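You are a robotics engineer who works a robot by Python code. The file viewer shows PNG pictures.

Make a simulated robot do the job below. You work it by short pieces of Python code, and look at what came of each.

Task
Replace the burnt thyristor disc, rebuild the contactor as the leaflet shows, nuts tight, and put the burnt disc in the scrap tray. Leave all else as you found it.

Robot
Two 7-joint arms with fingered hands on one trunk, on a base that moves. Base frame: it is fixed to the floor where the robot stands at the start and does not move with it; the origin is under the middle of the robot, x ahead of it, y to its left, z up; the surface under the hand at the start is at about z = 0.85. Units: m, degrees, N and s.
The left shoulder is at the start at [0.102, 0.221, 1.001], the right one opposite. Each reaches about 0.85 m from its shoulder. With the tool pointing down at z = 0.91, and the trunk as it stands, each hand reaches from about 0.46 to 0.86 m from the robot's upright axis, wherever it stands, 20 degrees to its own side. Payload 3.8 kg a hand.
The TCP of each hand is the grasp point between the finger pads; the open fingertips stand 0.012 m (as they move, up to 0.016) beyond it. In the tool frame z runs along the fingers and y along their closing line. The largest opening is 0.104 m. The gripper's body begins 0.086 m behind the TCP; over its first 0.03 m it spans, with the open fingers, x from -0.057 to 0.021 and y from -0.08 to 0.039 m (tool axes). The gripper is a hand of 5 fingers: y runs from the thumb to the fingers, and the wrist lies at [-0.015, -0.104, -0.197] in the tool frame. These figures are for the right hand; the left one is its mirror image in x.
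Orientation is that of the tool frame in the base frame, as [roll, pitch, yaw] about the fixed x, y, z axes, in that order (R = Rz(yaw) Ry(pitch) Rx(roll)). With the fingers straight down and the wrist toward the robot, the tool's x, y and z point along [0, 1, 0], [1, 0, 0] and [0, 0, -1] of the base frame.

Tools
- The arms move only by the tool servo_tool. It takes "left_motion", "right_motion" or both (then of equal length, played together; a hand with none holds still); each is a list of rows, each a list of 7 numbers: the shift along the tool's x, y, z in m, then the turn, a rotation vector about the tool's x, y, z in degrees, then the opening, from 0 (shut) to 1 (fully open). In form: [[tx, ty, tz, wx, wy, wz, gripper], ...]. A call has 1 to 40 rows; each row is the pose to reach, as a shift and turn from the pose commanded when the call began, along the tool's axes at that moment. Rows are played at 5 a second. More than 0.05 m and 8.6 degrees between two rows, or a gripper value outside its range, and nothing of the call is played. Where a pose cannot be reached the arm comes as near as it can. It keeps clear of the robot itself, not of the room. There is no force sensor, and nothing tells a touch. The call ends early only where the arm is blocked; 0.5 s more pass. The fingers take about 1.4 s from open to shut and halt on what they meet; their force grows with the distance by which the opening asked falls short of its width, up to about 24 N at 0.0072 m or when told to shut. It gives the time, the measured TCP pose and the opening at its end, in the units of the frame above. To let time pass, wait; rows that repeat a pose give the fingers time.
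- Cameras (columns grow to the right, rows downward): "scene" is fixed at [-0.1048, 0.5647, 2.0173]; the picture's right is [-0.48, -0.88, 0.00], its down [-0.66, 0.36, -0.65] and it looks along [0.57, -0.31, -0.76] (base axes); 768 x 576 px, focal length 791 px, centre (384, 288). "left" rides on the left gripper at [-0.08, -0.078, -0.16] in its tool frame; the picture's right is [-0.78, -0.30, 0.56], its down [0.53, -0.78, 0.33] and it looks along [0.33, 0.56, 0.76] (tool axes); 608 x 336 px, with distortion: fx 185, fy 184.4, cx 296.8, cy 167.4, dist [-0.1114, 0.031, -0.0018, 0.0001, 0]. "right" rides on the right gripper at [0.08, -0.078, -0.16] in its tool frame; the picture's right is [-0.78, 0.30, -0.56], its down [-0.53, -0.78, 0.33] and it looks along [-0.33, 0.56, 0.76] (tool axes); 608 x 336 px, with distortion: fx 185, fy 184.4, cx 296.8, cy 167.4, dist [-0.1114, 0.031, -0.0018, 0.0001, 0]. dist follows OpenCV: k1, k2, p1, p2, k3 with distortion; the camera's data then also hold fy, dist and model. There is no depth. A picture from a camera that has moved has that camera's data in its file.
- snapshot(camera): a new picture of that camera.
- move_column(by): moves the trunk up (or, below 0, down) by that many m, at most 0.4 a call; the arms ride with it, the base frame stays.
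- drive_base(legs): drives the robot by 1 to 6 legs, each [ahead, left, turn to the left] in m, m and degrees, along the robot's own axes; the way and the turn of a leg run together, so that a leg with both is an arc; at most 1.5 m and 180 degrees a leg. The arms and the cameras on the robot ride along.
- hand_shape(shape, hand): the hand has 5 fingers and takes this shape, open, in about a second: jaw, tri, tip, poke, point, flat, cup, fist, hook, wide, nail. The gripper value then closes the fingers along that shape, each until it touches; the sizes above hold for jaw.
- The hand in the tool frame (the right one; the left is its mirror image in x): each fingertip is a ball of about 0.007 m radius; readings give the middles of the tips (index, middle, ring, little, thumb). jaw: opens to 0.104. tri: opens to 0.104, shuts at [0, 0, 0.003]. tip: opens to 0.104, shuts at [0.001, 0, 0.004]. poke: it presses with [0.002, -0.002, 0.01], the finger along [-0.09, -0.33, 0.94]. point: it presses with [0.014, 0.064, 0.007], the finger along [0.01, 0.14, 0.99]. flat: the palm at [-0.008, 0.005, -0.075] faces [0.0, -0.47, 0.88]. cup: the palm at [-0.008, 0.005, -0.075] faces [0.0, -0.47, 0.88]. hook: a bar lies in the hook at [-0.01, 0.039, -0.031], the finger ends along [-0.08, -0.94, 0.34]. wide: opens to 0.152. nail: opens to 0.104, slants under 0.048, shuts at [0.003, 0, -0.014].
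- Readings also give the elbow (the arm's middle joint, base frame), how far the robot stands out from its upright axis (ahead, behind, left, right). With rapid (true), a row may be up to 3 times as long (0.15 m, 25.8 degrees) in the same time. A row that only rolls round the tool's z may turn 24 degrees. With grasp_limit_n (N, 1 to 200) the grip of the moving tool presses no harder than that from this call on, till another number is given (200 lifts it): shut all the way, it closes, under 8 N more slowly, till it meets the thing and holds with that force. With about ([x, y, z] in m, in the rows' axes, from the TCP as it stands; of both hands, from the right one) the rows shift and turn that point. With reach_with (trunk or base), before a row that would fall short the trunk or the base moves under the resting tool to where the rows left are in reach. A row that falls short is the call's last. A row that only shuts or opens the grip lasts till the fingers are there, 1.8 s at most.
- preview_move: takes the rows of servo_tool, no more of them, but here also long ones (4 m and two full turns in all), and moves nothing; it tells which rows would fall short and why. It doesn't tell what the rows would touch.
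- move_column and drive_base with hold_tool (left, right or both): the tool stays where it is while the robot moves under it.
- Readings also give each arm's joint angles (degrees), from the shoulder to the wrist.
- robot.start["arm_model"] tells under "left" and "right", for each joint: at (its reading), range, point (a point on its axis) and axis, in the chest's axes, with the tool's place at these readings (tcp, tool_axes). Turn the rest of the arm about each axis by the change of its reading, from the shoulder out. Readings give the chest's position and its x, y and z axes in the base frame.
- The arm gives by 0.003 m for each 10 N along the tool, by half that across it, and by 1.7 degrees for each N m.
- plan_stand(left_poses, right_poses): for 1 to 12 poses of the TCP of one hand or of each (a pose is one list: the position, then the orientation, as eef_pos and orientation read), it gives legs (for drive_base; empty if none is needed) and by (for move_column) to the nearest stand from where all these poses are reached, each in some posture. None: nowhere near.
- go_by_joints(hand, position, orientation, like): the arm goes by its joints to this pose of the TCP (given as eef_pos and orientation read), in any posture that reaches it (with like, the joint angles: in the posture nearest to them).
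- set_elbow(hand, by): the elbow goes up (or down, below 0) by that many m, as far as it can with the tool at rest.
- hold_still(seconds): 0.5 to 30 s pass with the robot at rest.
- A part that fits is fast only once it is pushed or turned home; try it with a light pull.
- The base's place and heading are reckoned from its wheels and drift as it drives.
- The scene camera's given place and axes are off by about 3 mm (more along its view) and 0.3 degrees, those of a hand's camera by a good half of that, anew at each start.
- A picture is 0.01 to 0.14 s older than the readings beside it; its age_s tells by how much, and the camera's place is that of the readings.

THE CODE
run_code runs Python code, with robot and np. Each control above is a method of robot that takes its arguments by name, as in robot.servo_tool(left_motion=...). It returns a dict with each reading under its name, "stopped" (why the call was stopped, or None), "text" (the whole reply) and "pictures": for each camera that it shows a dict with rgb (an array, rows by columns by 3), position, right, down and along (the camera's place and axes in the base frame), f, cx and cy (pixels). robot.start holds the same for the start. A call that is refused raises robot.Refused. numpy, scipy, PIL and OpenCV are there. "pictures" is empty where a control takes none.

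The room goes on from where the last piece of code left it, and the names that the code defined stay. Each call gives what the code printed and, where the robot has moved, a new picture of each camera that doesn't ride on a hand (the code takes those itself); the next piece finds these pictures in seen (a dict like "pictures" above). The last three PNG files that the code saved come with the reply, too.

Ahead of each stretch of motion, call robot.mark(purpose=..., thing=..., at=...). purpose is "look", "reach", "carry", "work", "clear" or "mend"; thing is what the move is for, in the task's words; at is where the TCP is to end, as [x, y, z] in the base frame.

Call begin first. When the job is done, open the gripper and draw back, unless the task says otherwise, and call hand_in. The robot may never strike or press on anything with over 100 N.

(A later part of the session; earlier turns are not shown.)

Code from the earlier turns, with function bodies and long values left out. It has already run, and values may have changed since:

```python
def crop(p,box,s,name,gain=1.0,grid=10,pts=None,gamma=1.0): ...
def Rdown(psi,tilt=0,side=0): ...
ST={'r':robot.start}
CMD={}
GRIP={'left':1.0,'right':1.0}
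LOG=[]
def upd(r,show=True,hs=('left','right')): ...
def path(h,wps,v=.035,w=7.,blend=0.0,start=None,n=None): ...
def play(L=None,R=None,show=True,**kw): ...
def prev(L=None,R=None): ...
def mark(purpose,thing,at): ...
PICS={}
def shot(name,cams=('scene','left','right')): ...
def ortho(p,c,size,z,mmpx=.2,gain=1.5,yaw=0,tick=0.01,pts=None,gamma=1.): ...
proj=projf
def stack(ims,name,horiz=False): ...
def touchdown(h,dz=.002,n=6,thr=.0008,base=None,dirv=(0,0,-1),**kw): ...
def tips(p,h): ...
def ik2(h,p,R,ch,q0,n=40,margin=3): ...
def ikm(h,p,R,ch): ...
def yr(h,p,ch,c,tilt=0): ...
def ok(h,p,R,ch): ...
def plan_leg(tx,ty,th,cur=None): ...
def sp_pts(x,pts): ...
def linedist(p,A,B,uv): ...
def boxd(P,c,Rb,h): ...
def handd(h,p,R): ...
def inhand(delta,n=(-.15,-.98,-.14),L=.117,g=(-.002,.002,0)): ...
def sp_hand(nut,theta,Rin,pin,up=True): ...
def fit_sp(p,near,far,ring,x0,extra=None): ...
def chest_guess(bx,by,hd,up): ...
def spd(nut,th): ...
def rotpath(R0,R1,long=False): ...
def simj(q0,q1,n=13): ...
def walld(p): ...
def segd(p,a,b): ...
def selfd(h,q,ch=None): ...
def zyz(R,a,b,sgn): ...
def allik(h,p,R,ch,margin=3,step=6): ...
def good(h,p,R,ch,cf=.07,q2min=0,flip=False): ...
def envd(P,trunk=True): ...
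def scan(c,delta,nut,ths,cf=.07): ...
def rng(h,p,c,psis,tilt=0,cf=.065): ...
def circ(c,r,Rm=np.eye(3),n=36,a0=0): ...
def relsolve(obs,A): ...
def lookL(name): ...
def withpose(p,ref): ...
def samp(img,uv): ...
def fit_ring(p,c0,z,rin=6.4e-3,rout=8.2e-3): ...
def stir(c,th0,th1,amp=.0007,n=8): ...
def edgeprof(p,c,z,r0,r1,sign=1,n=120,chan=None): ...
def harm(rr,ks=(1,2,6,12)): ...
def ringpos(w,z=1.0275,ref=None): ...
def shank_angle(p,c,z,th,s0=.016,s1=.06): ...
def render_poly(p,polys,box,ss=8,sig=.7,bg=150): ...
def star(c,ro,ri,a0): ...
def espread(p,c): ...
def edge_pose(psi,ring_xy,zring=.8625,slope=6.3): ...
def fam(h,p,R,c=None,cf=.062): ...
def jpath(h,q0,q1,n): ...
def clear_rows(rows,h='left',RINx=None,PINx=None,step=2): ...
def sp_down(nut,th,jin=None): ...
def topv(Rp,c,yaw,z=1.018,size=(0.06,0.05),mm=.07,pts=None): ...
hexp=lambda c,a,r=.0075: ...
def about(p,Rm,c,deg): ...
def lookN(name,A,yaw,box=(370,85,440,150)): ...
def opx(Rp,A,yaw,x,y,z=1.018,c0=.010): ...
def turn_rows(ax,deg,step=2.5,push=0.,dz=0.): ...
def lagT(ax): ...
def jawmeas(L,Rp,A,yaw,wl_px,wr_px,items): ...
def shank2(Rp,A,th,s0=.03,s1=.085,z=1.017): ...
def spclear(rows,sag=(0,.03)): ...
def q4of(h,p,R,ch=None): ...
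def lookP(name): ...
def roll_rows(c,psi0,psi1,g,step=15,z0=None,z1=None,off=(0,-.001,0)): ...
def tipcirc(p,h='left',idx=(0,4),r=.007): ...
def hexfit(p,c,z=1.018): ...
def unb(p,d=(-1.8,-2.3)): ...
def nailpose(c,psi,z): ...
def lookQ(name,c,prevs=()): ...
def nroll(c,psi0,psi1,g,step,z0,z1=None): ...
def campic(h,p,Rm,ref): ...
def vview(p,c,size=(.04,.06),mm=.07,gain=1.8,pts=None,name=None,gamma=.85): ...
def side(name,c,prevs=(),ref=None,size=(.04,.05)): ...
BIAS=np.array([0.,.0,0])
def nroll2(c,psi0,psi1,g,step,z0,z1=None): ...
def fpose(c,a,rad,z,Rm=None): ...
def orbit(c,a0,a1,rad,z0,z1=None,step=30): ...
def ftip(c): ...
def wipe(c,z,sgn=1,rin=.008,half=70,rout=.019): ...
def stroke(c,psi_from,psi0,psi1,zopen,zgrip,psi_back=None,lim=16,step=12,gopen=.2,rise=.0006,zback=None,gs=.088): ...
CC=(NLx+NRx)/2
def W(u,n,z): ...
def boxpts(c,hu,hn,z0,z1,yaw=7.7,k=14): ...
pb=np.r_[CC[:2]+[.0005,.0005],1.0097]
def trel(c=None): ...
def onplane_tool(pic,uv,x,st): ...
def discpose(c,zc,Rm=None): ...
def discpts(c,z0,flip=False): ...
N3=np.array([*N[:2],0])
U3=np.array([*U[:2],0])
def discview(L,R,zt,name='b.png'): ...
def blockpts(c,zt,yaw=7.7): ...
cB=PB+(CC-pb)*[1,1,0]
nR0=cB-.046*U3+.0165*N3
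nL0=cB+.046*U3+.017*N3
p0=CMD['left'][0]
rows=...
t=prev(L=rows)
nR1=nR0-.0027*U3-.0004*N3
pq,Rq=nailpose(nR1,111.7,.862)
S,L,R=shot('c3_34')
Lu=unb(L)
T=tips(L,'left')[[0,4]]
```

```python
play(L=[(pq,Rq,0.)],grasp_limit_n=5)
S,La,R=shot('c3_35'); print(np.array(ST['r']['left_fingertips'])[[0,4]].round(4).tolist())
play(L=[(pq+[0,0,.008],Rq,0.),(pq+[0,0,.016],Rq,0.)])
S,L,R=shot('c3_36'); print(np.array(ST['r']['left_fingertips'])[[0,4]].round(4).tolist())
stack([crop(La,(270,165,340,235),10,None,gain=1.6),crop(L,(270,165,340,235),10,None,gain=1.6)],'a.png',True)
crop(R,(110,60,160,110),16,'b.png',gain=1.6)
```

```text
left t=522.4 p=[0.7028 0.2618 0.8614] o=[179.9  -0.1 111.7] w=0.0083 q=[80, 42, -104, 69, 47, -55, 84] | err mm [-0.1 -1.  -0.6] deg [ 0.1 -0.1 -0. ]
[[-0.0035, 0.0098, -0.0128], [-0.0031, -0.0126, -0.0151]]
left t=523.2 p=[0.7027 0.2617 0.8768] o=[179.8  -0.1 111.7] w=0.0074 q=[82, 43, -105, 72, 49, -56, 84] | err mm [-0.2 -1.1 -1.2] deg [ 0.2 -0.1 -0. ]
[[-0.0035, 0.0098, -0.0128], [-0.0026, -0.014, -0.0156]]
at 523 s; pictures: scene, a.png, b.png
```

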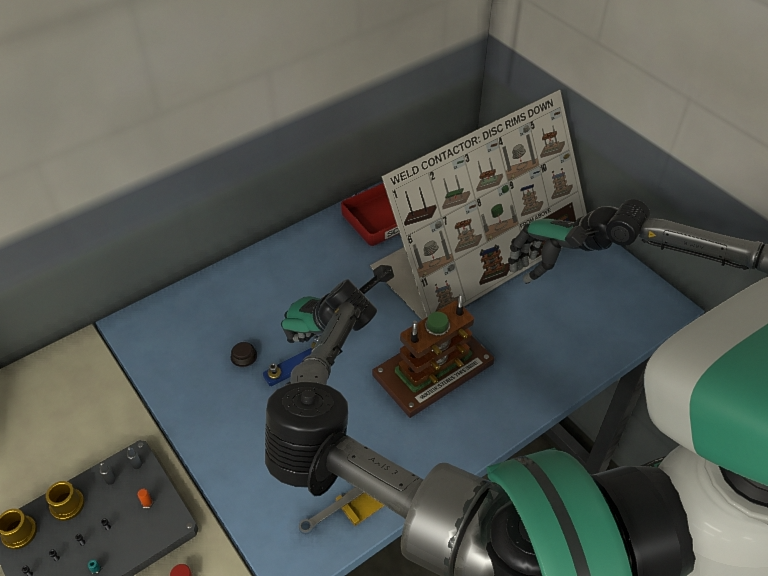

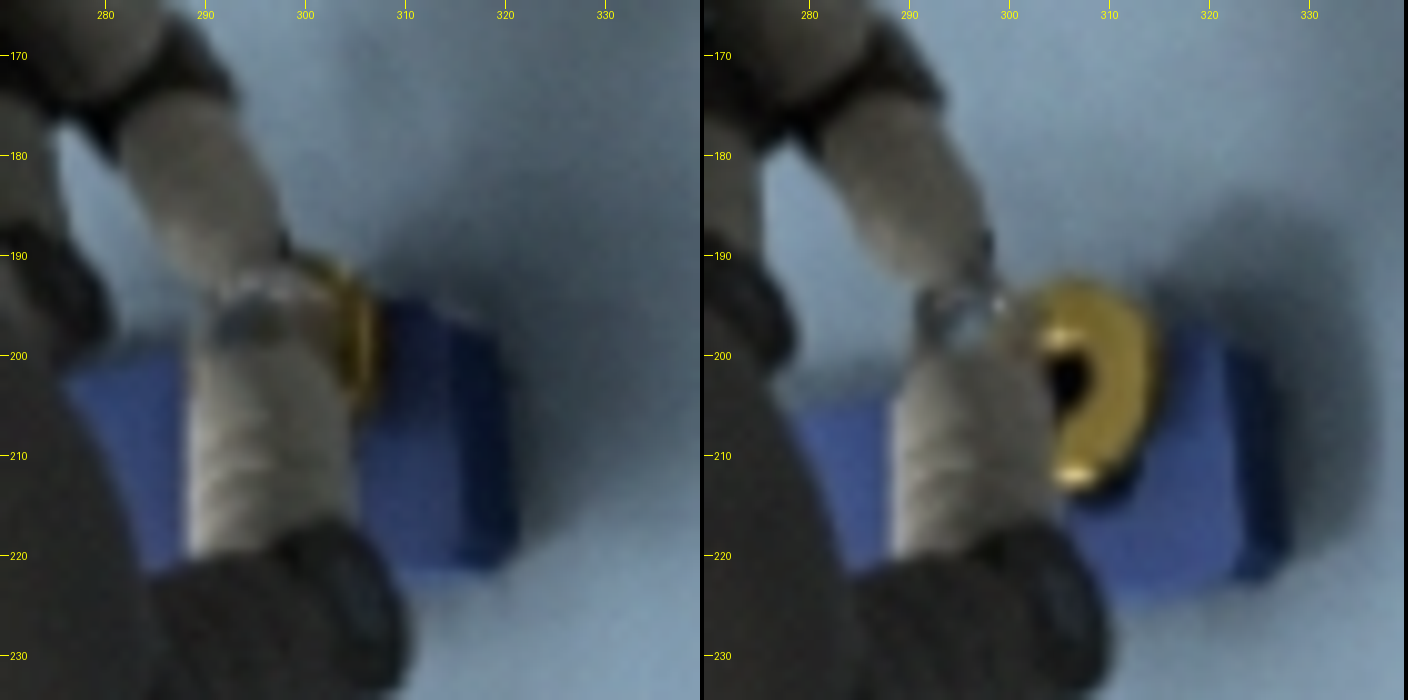

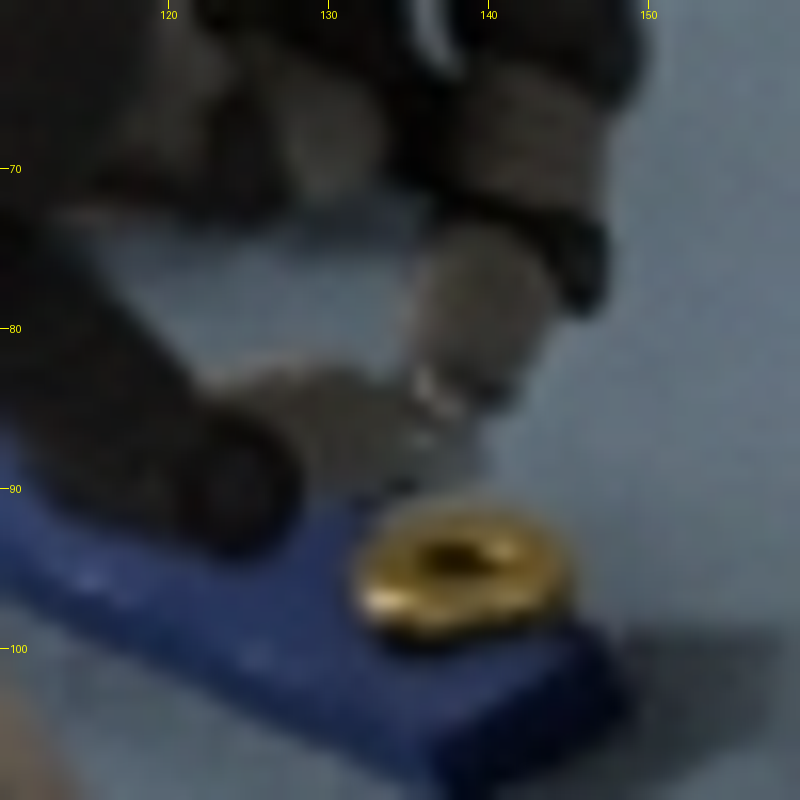

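```python
PKR=np.array([0.742,0.268,.8514])
pk,Rq=nailpose(PKR,111.7,.847)
mark('mend','right nut',pk)
play(L=path('left',[(np.array([*pk[:2],.877]),Rq,0.,.016),(pk+[0,0,.008],Rq,0.,.012),(pk,Rq,0.,.004)],blend=.5))
S,La,R=shot('c3_37')
play(L=[(pk,Rq,.2)],show=False)
S,Lb_,R=shot('c3_38')
pq,Rq2=nailpose(nL0,104,.886)
mark('mend','left nut on the dropped clamp bar',pq)
play(L=path('left',[(pk+[0,0,.04],Rq,.22,.018),(pq+[0,0,.006],Rq2,.22),(pq,Rq2,.22,.01)],v=.03,blend=.5))
S,L,R=shot('c3_39'); Lu=unb(L)
stack([crop(La,(270,165,340,235),10,None,gain=1.6),crop(Lb_,(270,165,340,235),10,None,gain=1.6)],'a.png',True)
stack([ortho(Lu,cB+.01*N3,(.11,.15),.8655,mmpx=.11,gain=1.5,yaw=7.7)],'b.png')
stack([ortho(Lu,nL0,(.04,.04),z,mmpx=.07,gain=1.6,yaw=7.7,tick=.005) for z in (.8655,.8731)],'c.png',True)
```

```text
left t=525.3 p=[0.7409 0.2711 0.8474] o=[-179.9   -0.1  111.7] w=0.0073 q=[77, 34, -102, 51, 53, -48, 74] | err mm [-0.8 -0.2  0.4] deg [0.1 0.1 0. ]
left t=528.9 p=[0.6905 0.3568 0.8838] o=[180.    0.2 104. ] w=0.0222 q=[82, 58, -104, 76, 52, -45, 68] | err mm [-1.  -0.  -2.2] deg [-0.2 -0.   0. ]
at 529 s; pictures: scene, a.png, b.png, c.png
```

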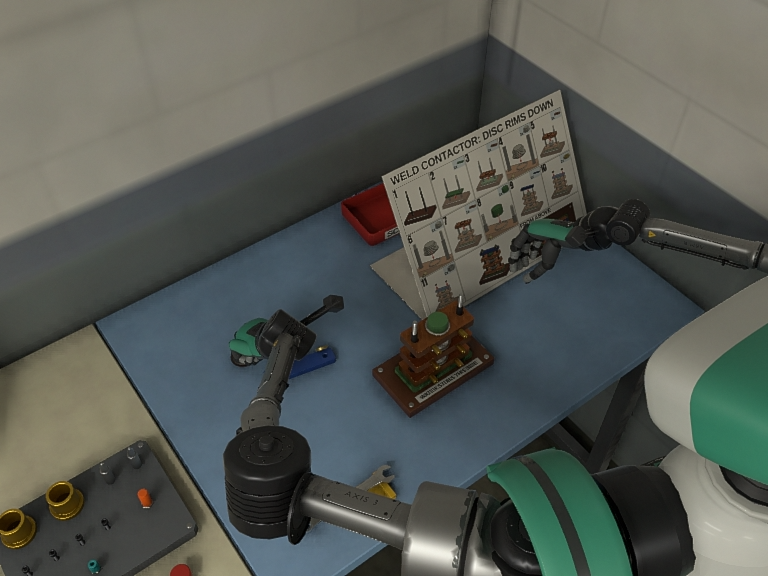

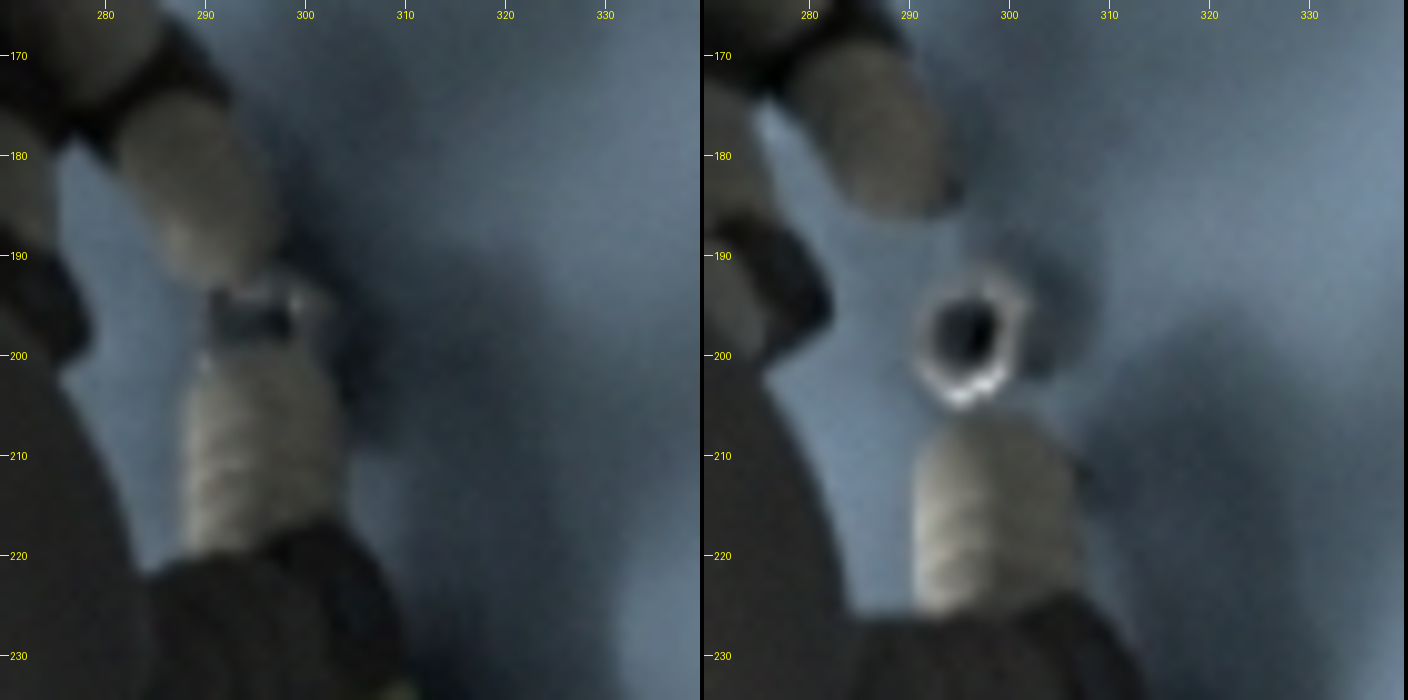

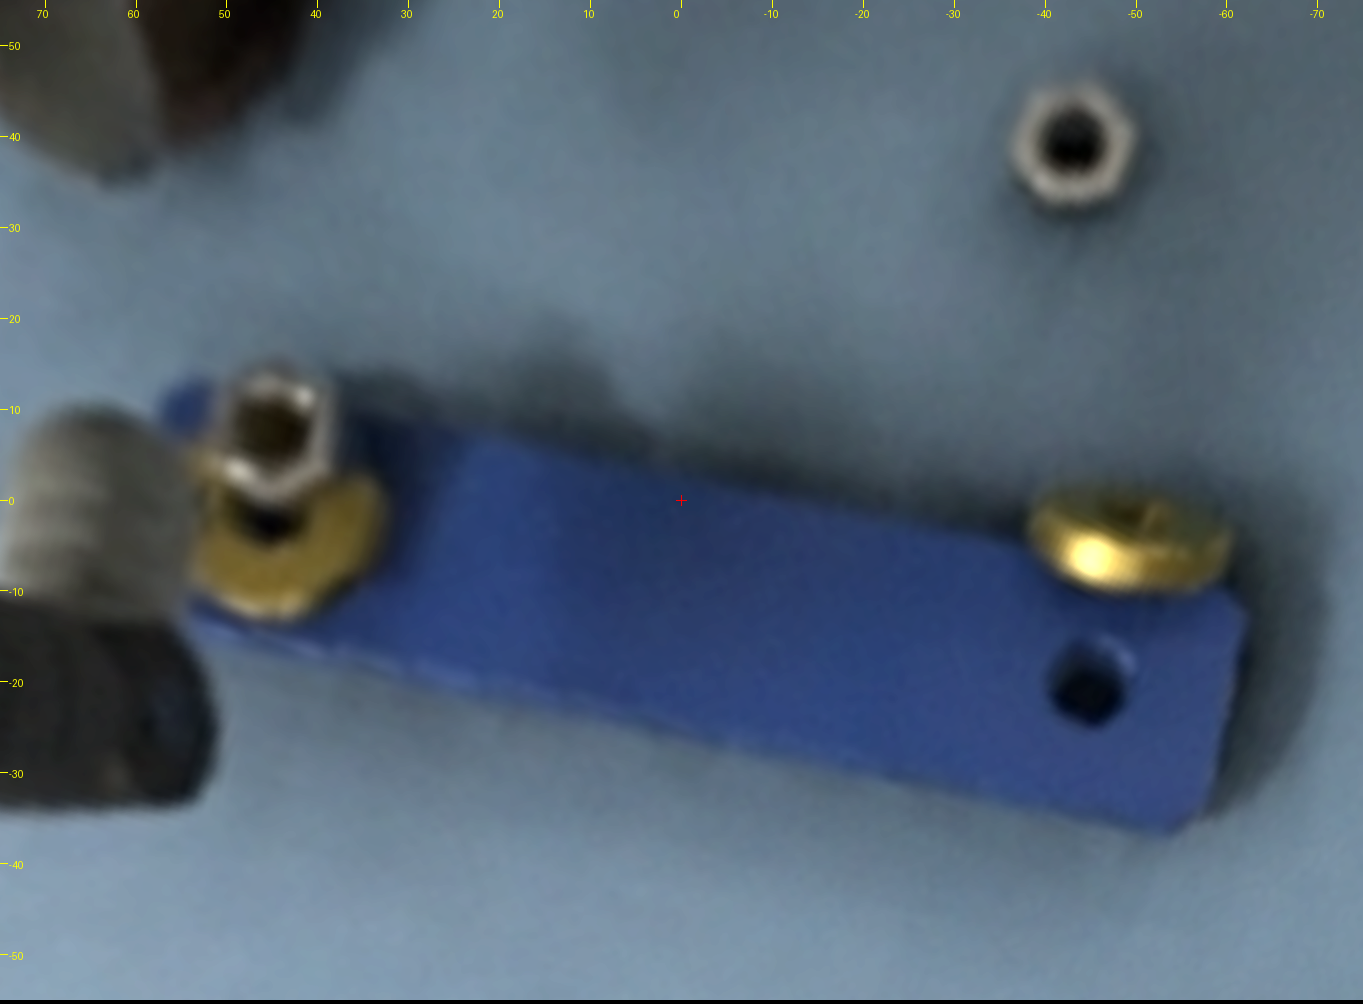

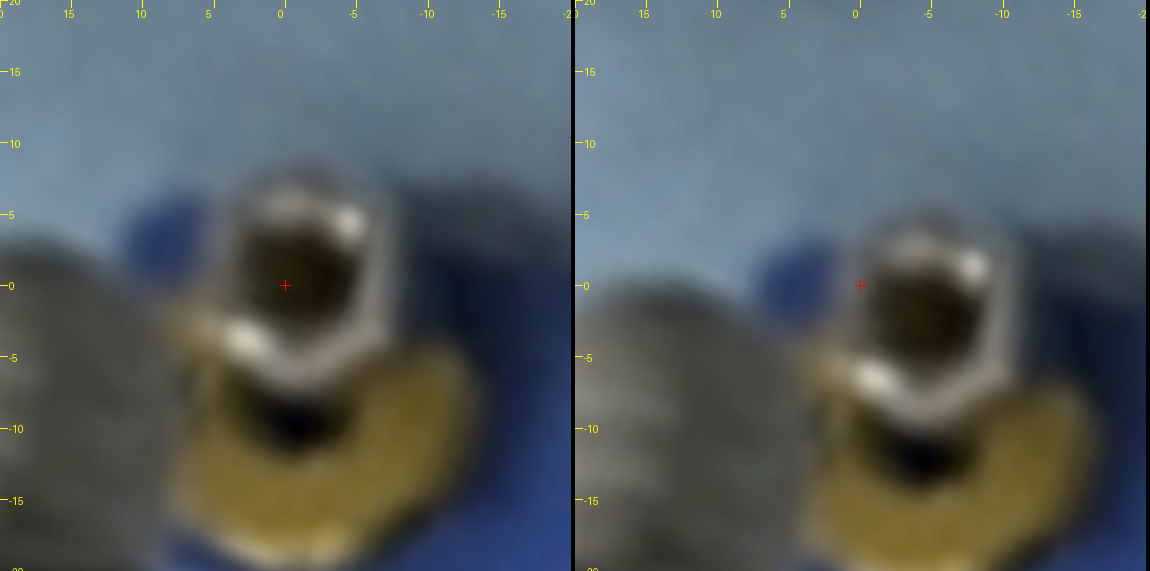

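```python
nL1=nL0-.0046*U3-.0018*N3
pq,Rq=nailpose(nL1,66.5,.8622)
rows=path('left',[(pq+[0,0,.014],Rq,.21,.008),(pq,Rq,.2,.005)],blend=.3,w=8)
t=prev(L=rows); print(t[:60])
play(L=rows)
S,L,R=shot('c3_40'); Lu=unb(L)
T=tips(L,'left')[[0,4]]; print(T,((T-nL1)@Rq*1e3).round(1))
stack([ortho(Lu,nL1,(.05,.05),.8731,mmpx=.07,gain=1.6,yaw=-23.5,tick=.005),crop(L,(270,165,340,235),10,None,gain=1.6,pts=proj(Lu,tipcirc(L)))],'a.png',True)
crop(R,(70,50,160,120),12,'b.png',gain=1.6)
```

```text
every row is in reach
left fingertips at the last pose, as n
left t=531.0 p=[0.6896 0.3516 0.8614] o=[179.9   0.   66.5] w=0.0218 q=[76, 58, -100, 65, 97, -28, -7] | err mm [-2.7  0.4 -0.8] deg [-0.  -0.1  0. ]
[[0.7048 0.3428 0.8741]
 [0.6717 0.3568 0.8761]] [[  0.5  15.8 -10.6]
 [  0.1 -20.2 -12.6]]
at 531 s; pictures: scene, a.png, b.png
```

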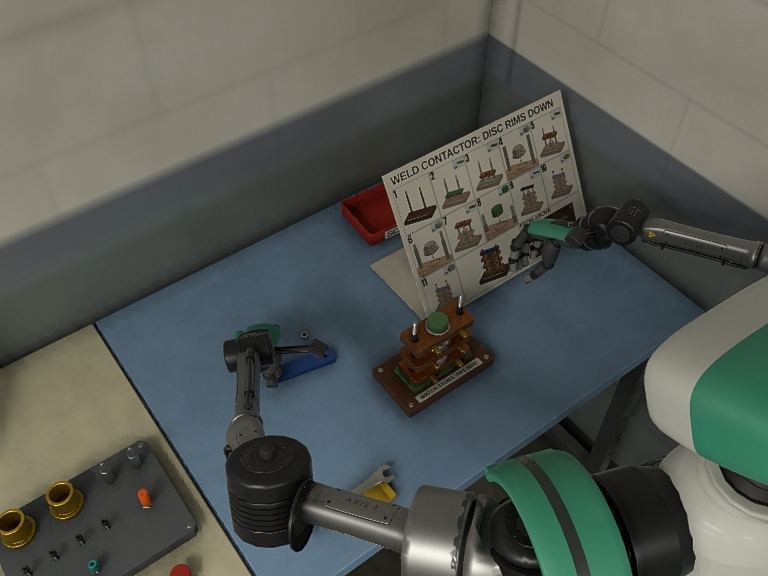

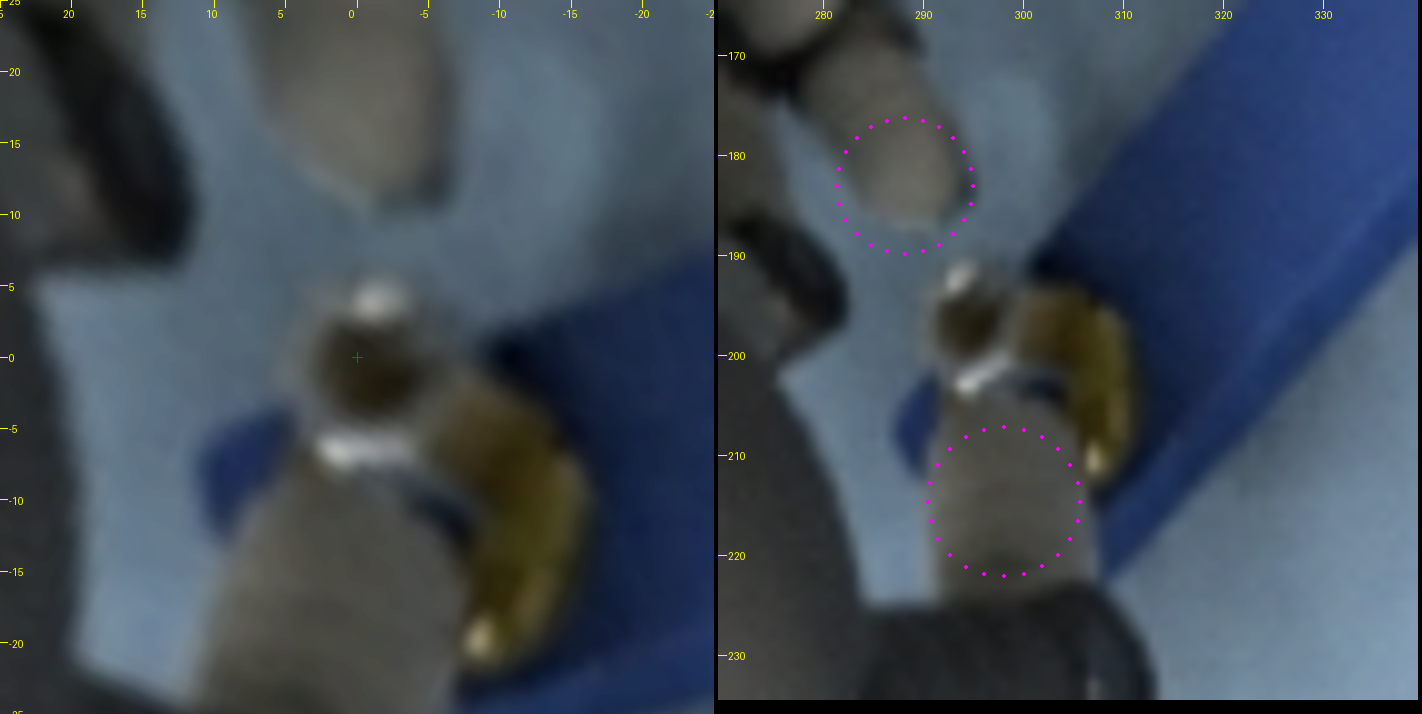

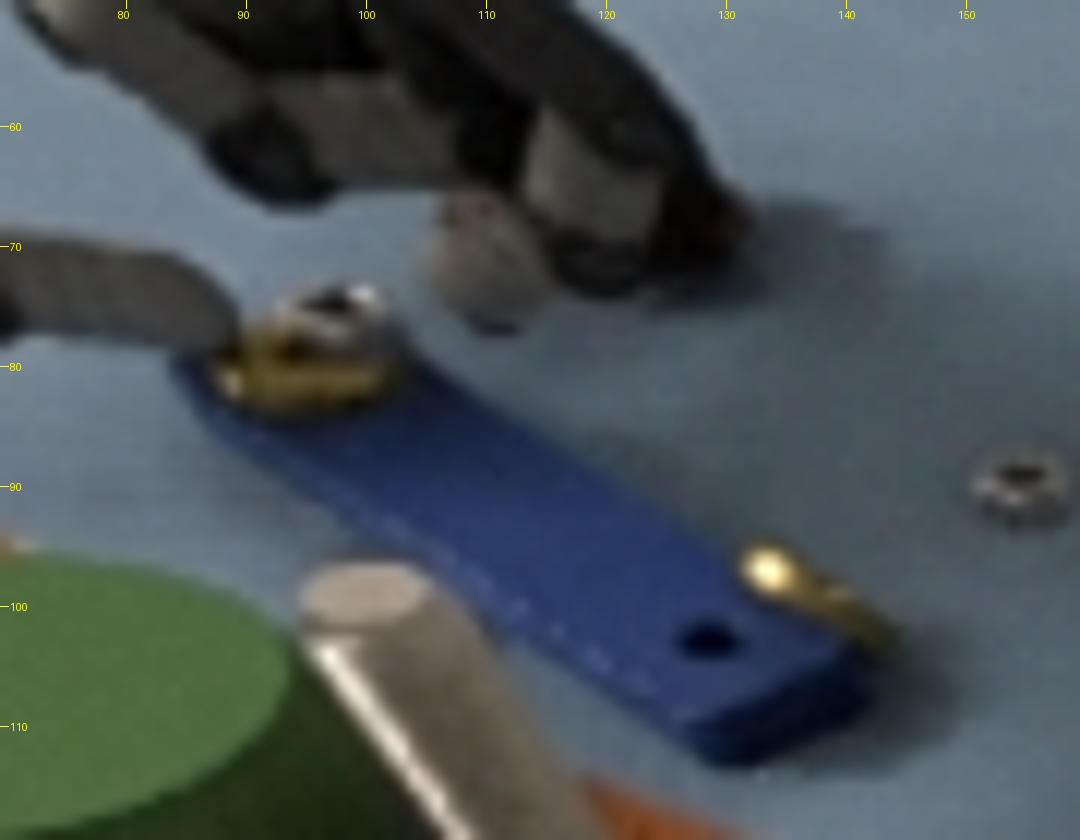

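```python
pq=pq-.001*Rq[:,0]+[0,0,-.0003]
play(L=[(pq,Rq,.19),(pq,Rq,0.)],grasp_limit_n=5)
S,La,R=shot('c3_41'); print(np.array(ST['r']['left_fingertips'])[[0,4]].round(4).tolist())
play(L=[(pq+[0,0,.008],Rq,0.),(pq+[0,0,.016],Rq,0.)])
S,L,R=shot('c3_42'); print(np.array(ST['r']['left_fingertips'])[[0,4]].round(4).tolist())
stack([crop(La,(270,165,340,235),10,None,gain=1.6),crop(L,(270,165,340,235),10,None,gain=1.6)],'a.png',True)
crop(R,(70,50,160,120),12,'b.png',gain=1.6)
```

```text
left t=532.3 p=[0.6906 0.3502 0.8625] o=[179.9   0.   66.5] w=0.0100 q=[76, 58, -100, 65, 97, -28, -7] | err mm [-1.3 -0.1  0.6] deg [-0.  -0.1 -0. ]
[[-0.004, 0.0113, -0.0134], [-0.0027, -0.0144, -0.0155]]
left t=533.2 p=[0.692  0.3495 0.8779] o=[179.8   0.   66.5] w=0.0063 q=[78, 59, -100, 67, 95, -29, -6] | err mm [ 0.1 -0.8  0. ] deg [-0.1 -0.2 -0. ]
[[-0.0034, 0.0099, -0.0127], [-0.0027, -0.0143, -0.015]]
at 533 s; pictures: scene, a.png, b.png
```

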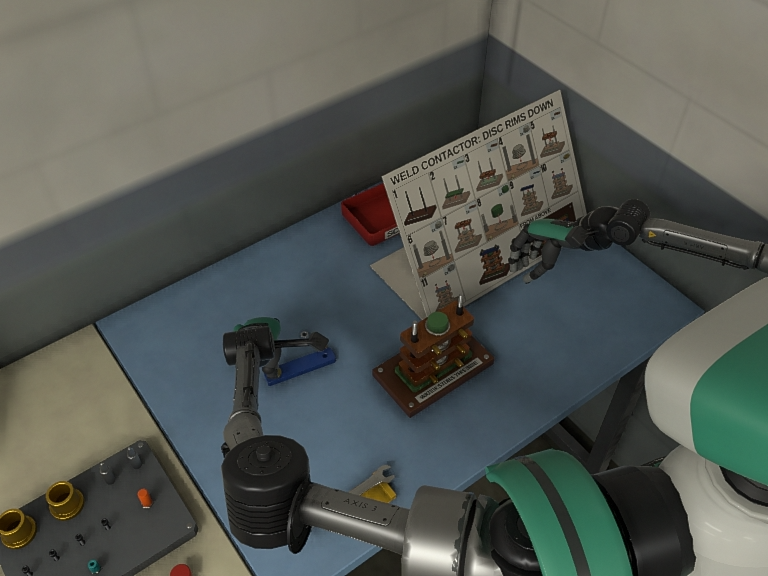

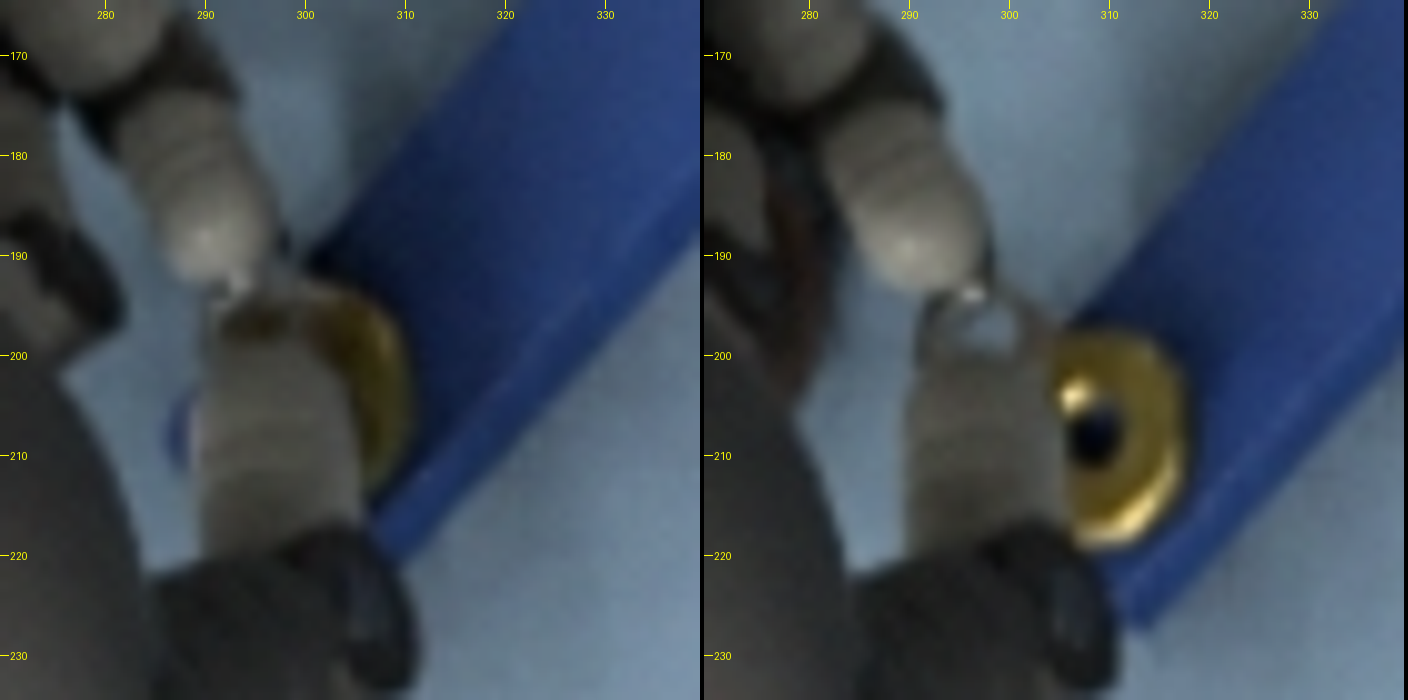

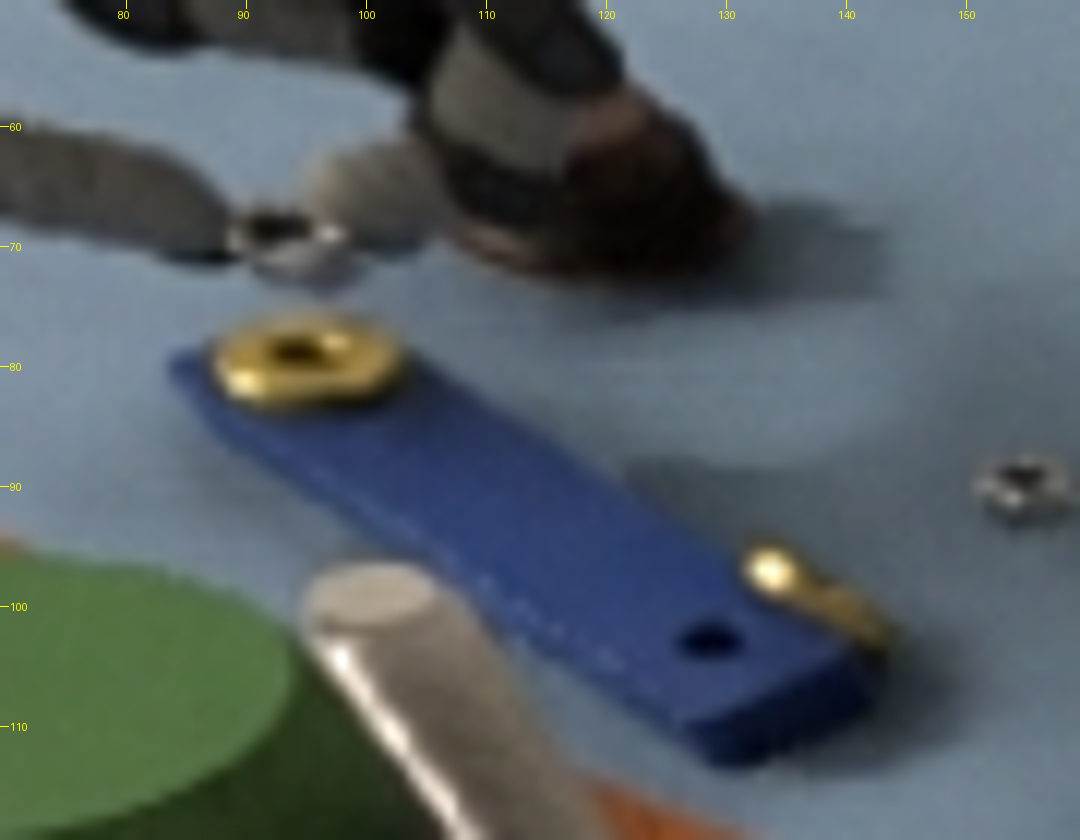

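```python
PKL=np.array([0.615,0.385,.8514])
pk,Rq=nailpose(PKL,76,.8472)
mark('mend','left nut',pk)
play(L=path('left',[(np.array([*(pk[:2]*.9+pq[:2]*.1),.877]),Rq,0.,.022),(pk+[0,0,.008],Rq,0.,.012),(pk,Rq,0.,.004)],blend=.5))
S,La,R=shot('c3_43')
play(L=[(pk,Rq,.2)],show=False)
S,Lb_,R=shot('c3_44')
wL0=cB+.0445*U3+.008*N3
pq,Rq2=nailpose(wL0,85.6,.884)
mark('mend','left washer on the clamp bar',pq)
play(L=path('left',[(pk+[0,0,.036],Rq,.25,.018),(pq+[0,0,.003],Rq2,.33),(pq,Rq2,.33,.01)],v=.03,blend=.5))
S,L,R=shot('c3_45'); Lu=unb(L)
stack([crop(La,(270,165,340,235),10,None,gain=1.6),crop(Lb_,(270,165,340,235),10,None,gain=1.6)],'a.png',True)
stack([ortho(Lu,cB,(.09,.15),.8634,mmpx=.11,gain=1.5,yaw=7.7)],'b.png')
stack([ortho(Lu,wL0,(.05,.05),z,mmpx=.07,gain=1.6,yaw=-4.4,tick=.005) for z in (.8634,.8666)],'c.png',True)
```

```text
left t=535.3 p=[0.6157 0.3886 0.8469] o=[-180.     0.1   75.9] w=0.0062 q=[78, 72, -107, 86, 67, -24, 29] | err mm [-1.   0.7 -0.3] deg [-0.1  0.  -0.1]
left t=538.5 p=[0.6851 0.3541 0.8833] o=[-179.8    0.    85.6] w=0.0339 q=[82, 61, -105, 76, 65, -34, 41] | err mm [ 1.3  0.2 -0.7] deg [0.  0.2 0. ]
at 539 s; pictures: scene, a.png, b.png, c.png
```

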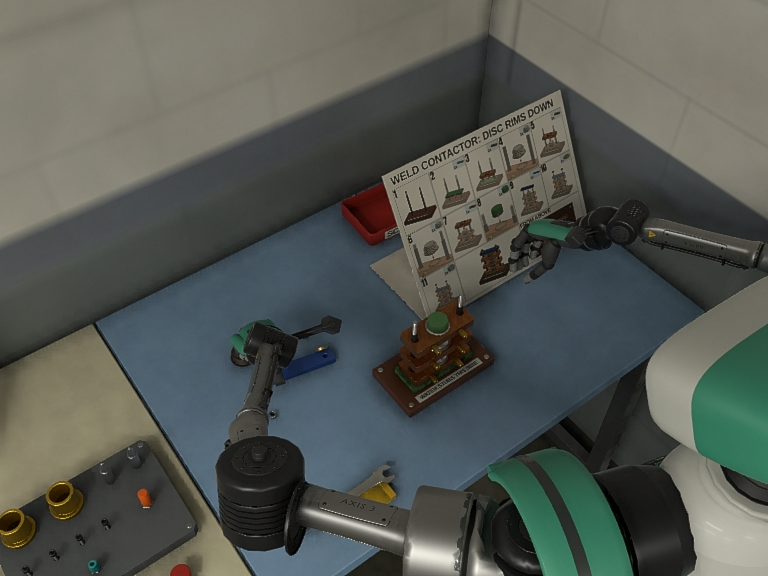

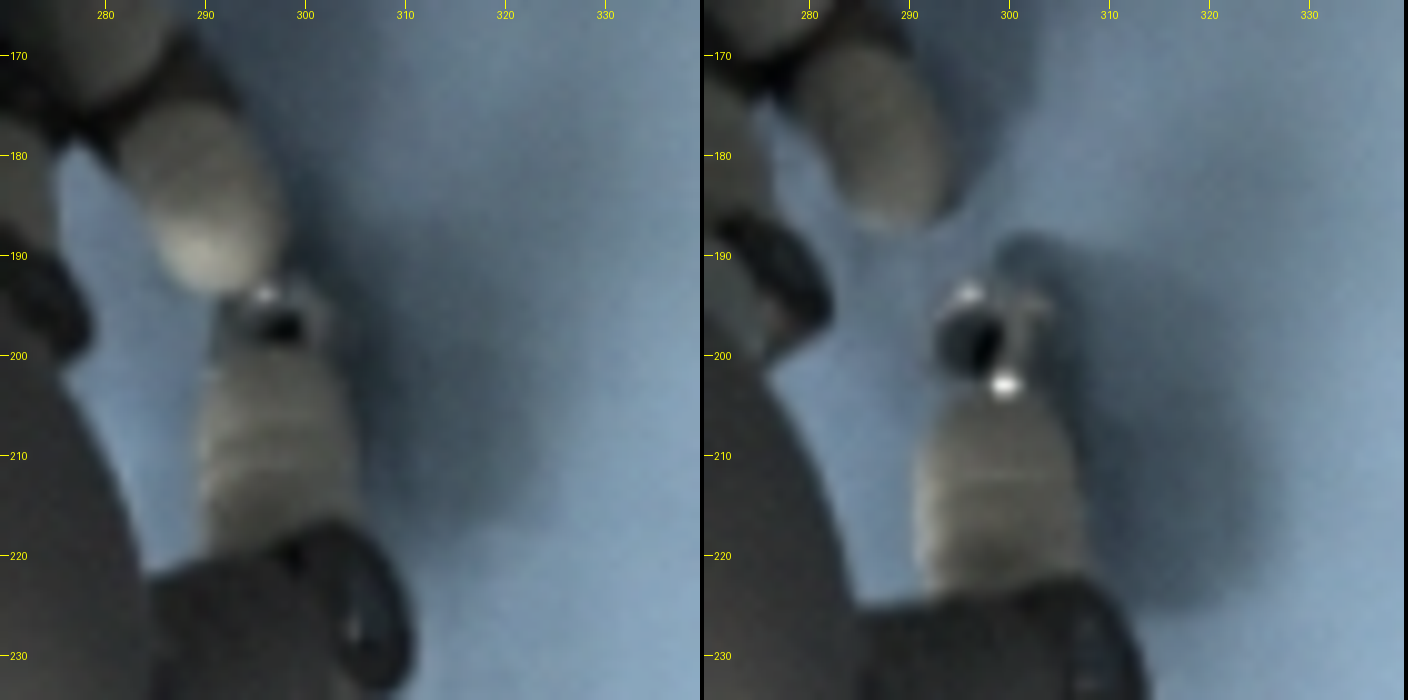

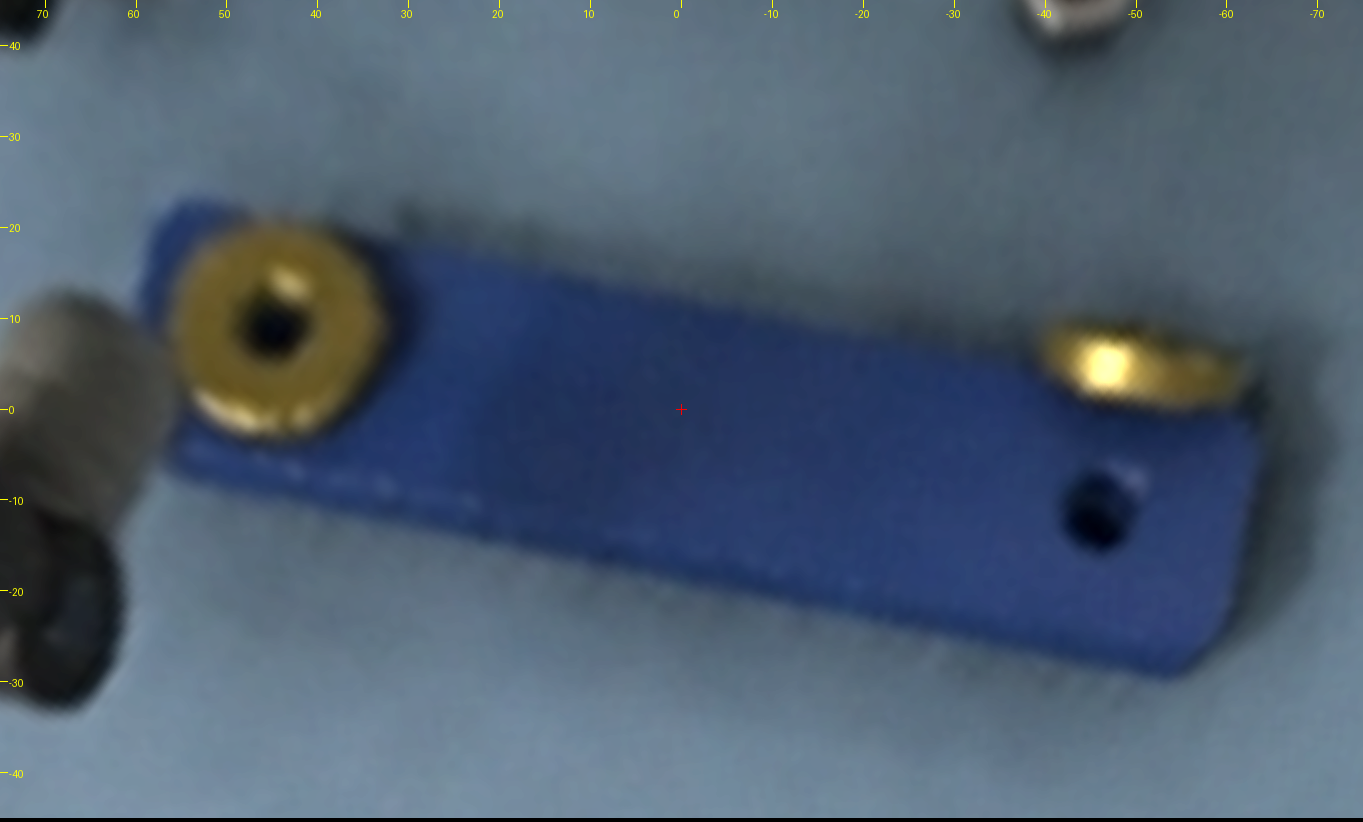

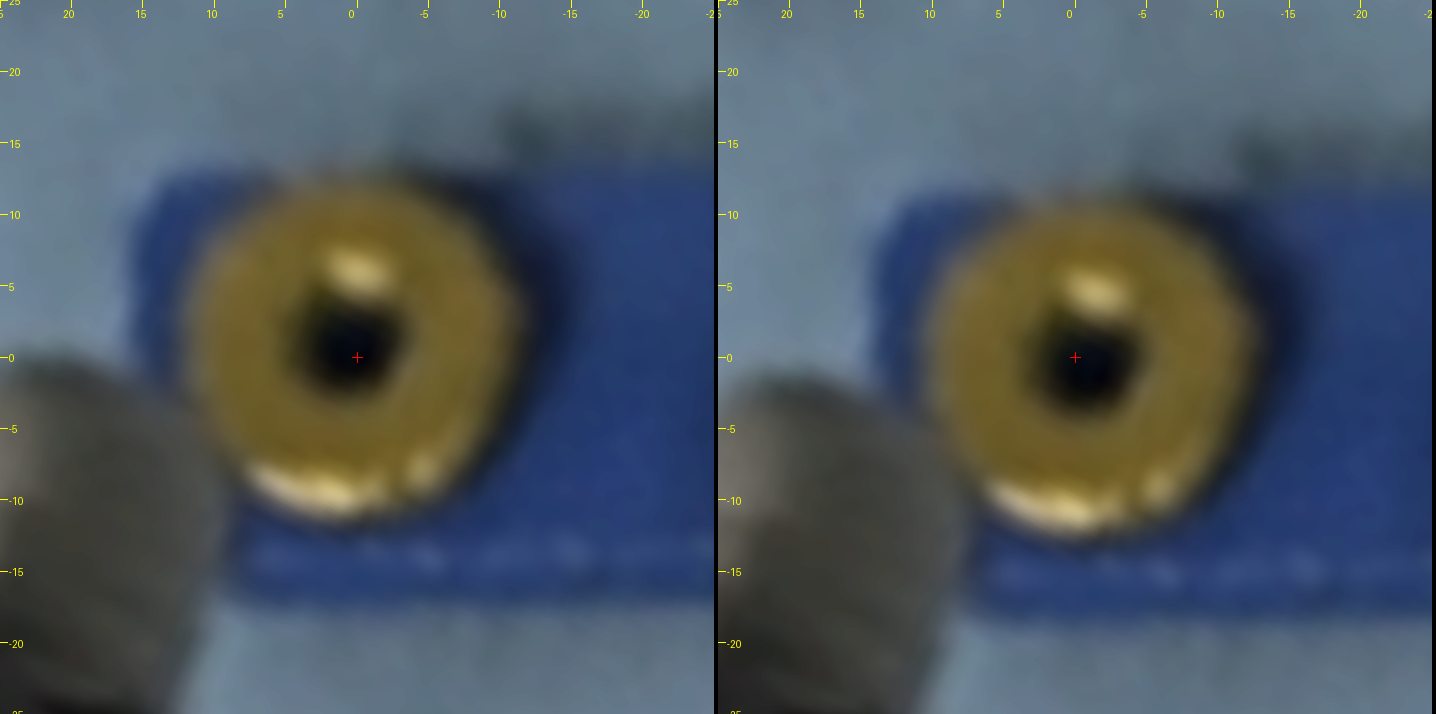

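```python
RB2=Rdown(85.9,2)
cb2=cB-.0008*U3-.0014*N3
pg=np.array([*cb2[:2],.8615])+(pb-CC)*[1,1,0]*0+.0003*N3
mark('mend','clamp bar',pg)
play(L=path('left',[(pg+[0,0,.04],RB2,.33)],v=.025),show=False)
upd(robot.hand_shape(shape='tri',hand='left'),False); GRIP['left']=1.0
play(L=[(pg+[0,0,.037],RB2,.8),(pg+[0,0,.031],RB2,.62),(pg+[0,0,.023],RB2,.5),(pg+[0,0,.014],RB2,.44),(pg+[0,0,.006],RB2,.42),(pg+[0,0,.002],RB2,.42)])
S,L,R=shot('c3_46')
stack([crop(PICS['c3_30','l'],(280,140,360,225),8,None,gain=1.6),crop(L,(280,140,360,225),8,None,gain=1.6)],'a.png',True)
crop(R,(70,50,160,120),12,'b.png',gain=1.6)
```

```text
left t=542.4 p=[0.6779 0.3047 0.8628] o=[178.3   0.1  85.9] w=0.0438 q=[80, 57, -106, 79, 52, -34, 57] | err mm [-1.7  0.  -0.7] deg [-0.1  0.3 -0. ]
at 542 s; pictures: scene, a.png, b.png
```

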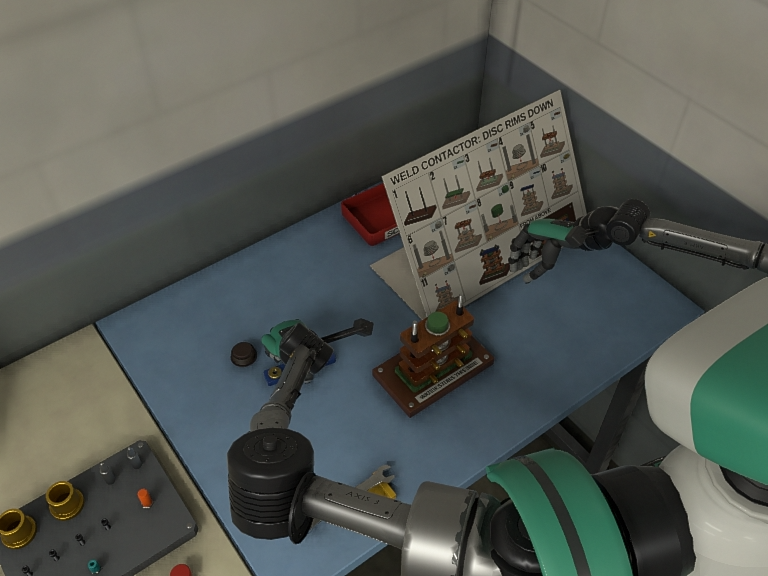

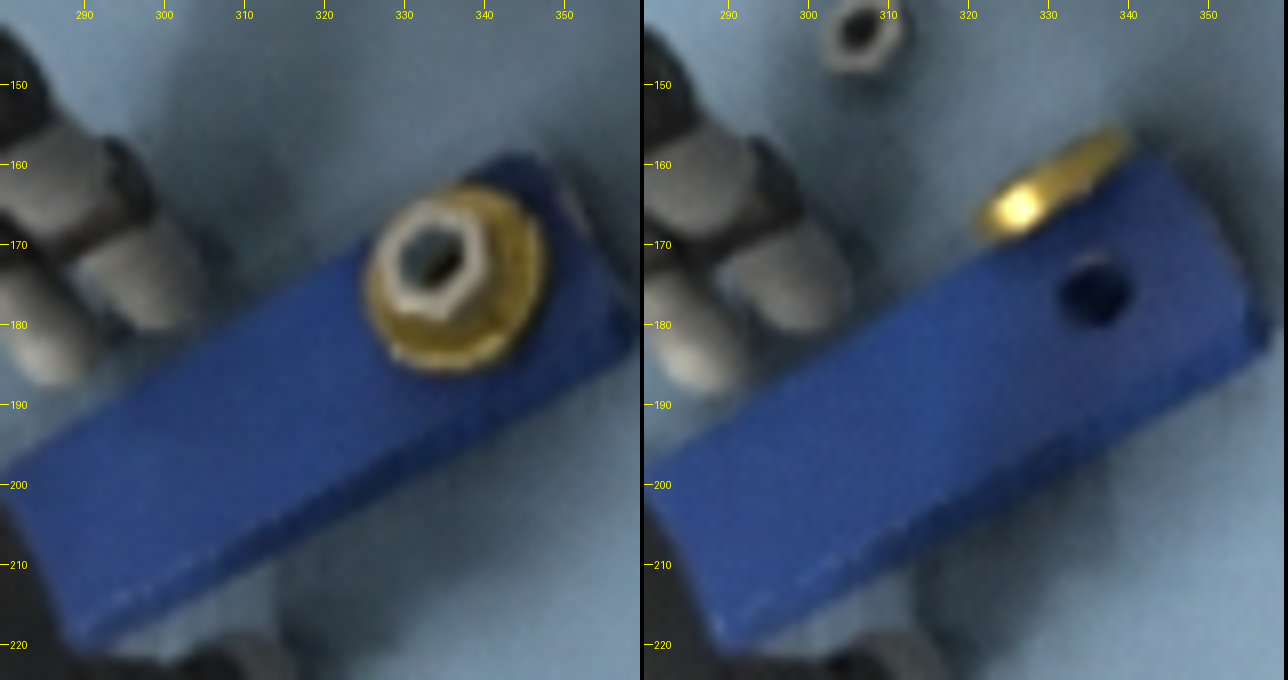

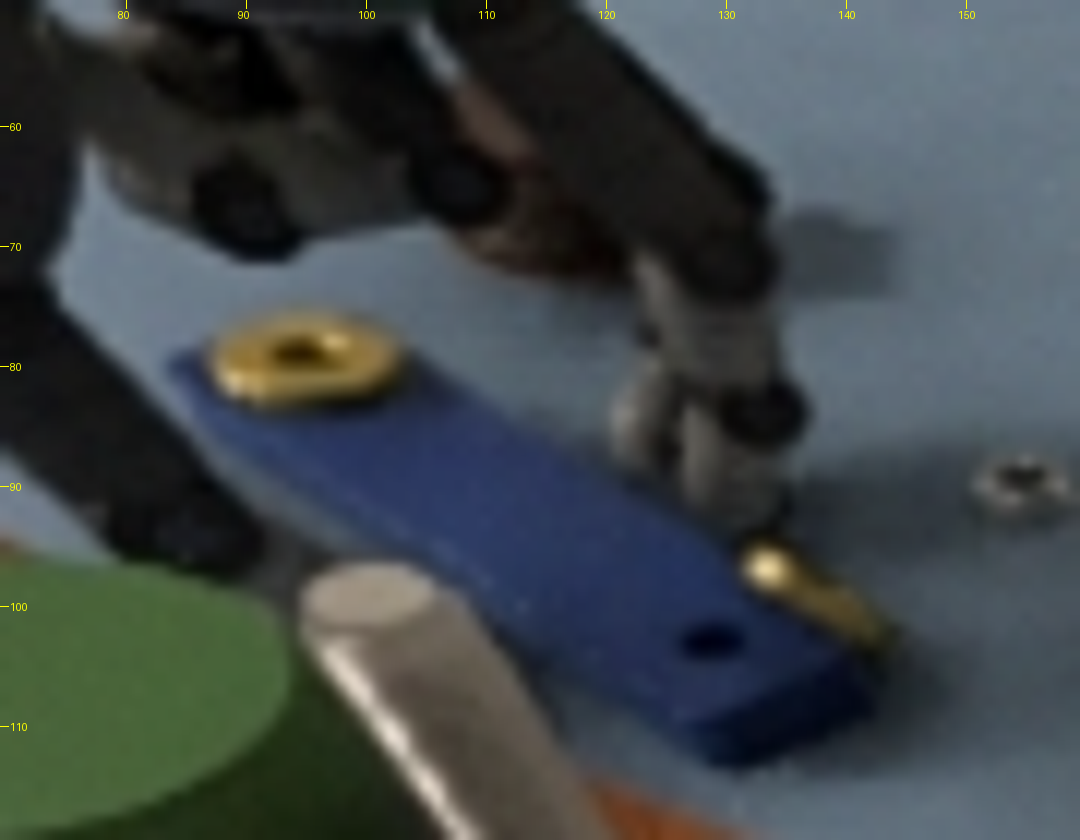

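```python
print(touchdown('left',dz=.0015,n=5,thr=.0009,base=-.0003))
```

```text
cmd [0.6796 0.3047 0.862 ] meas [0.6777 0.3047 0.8627] lag mm 1.0 w 0.0438 [-0.0087  0.029   0.004 ] [ 0.0002 -0.03    0.0028]
True
at 543 s; pictures: scene
```

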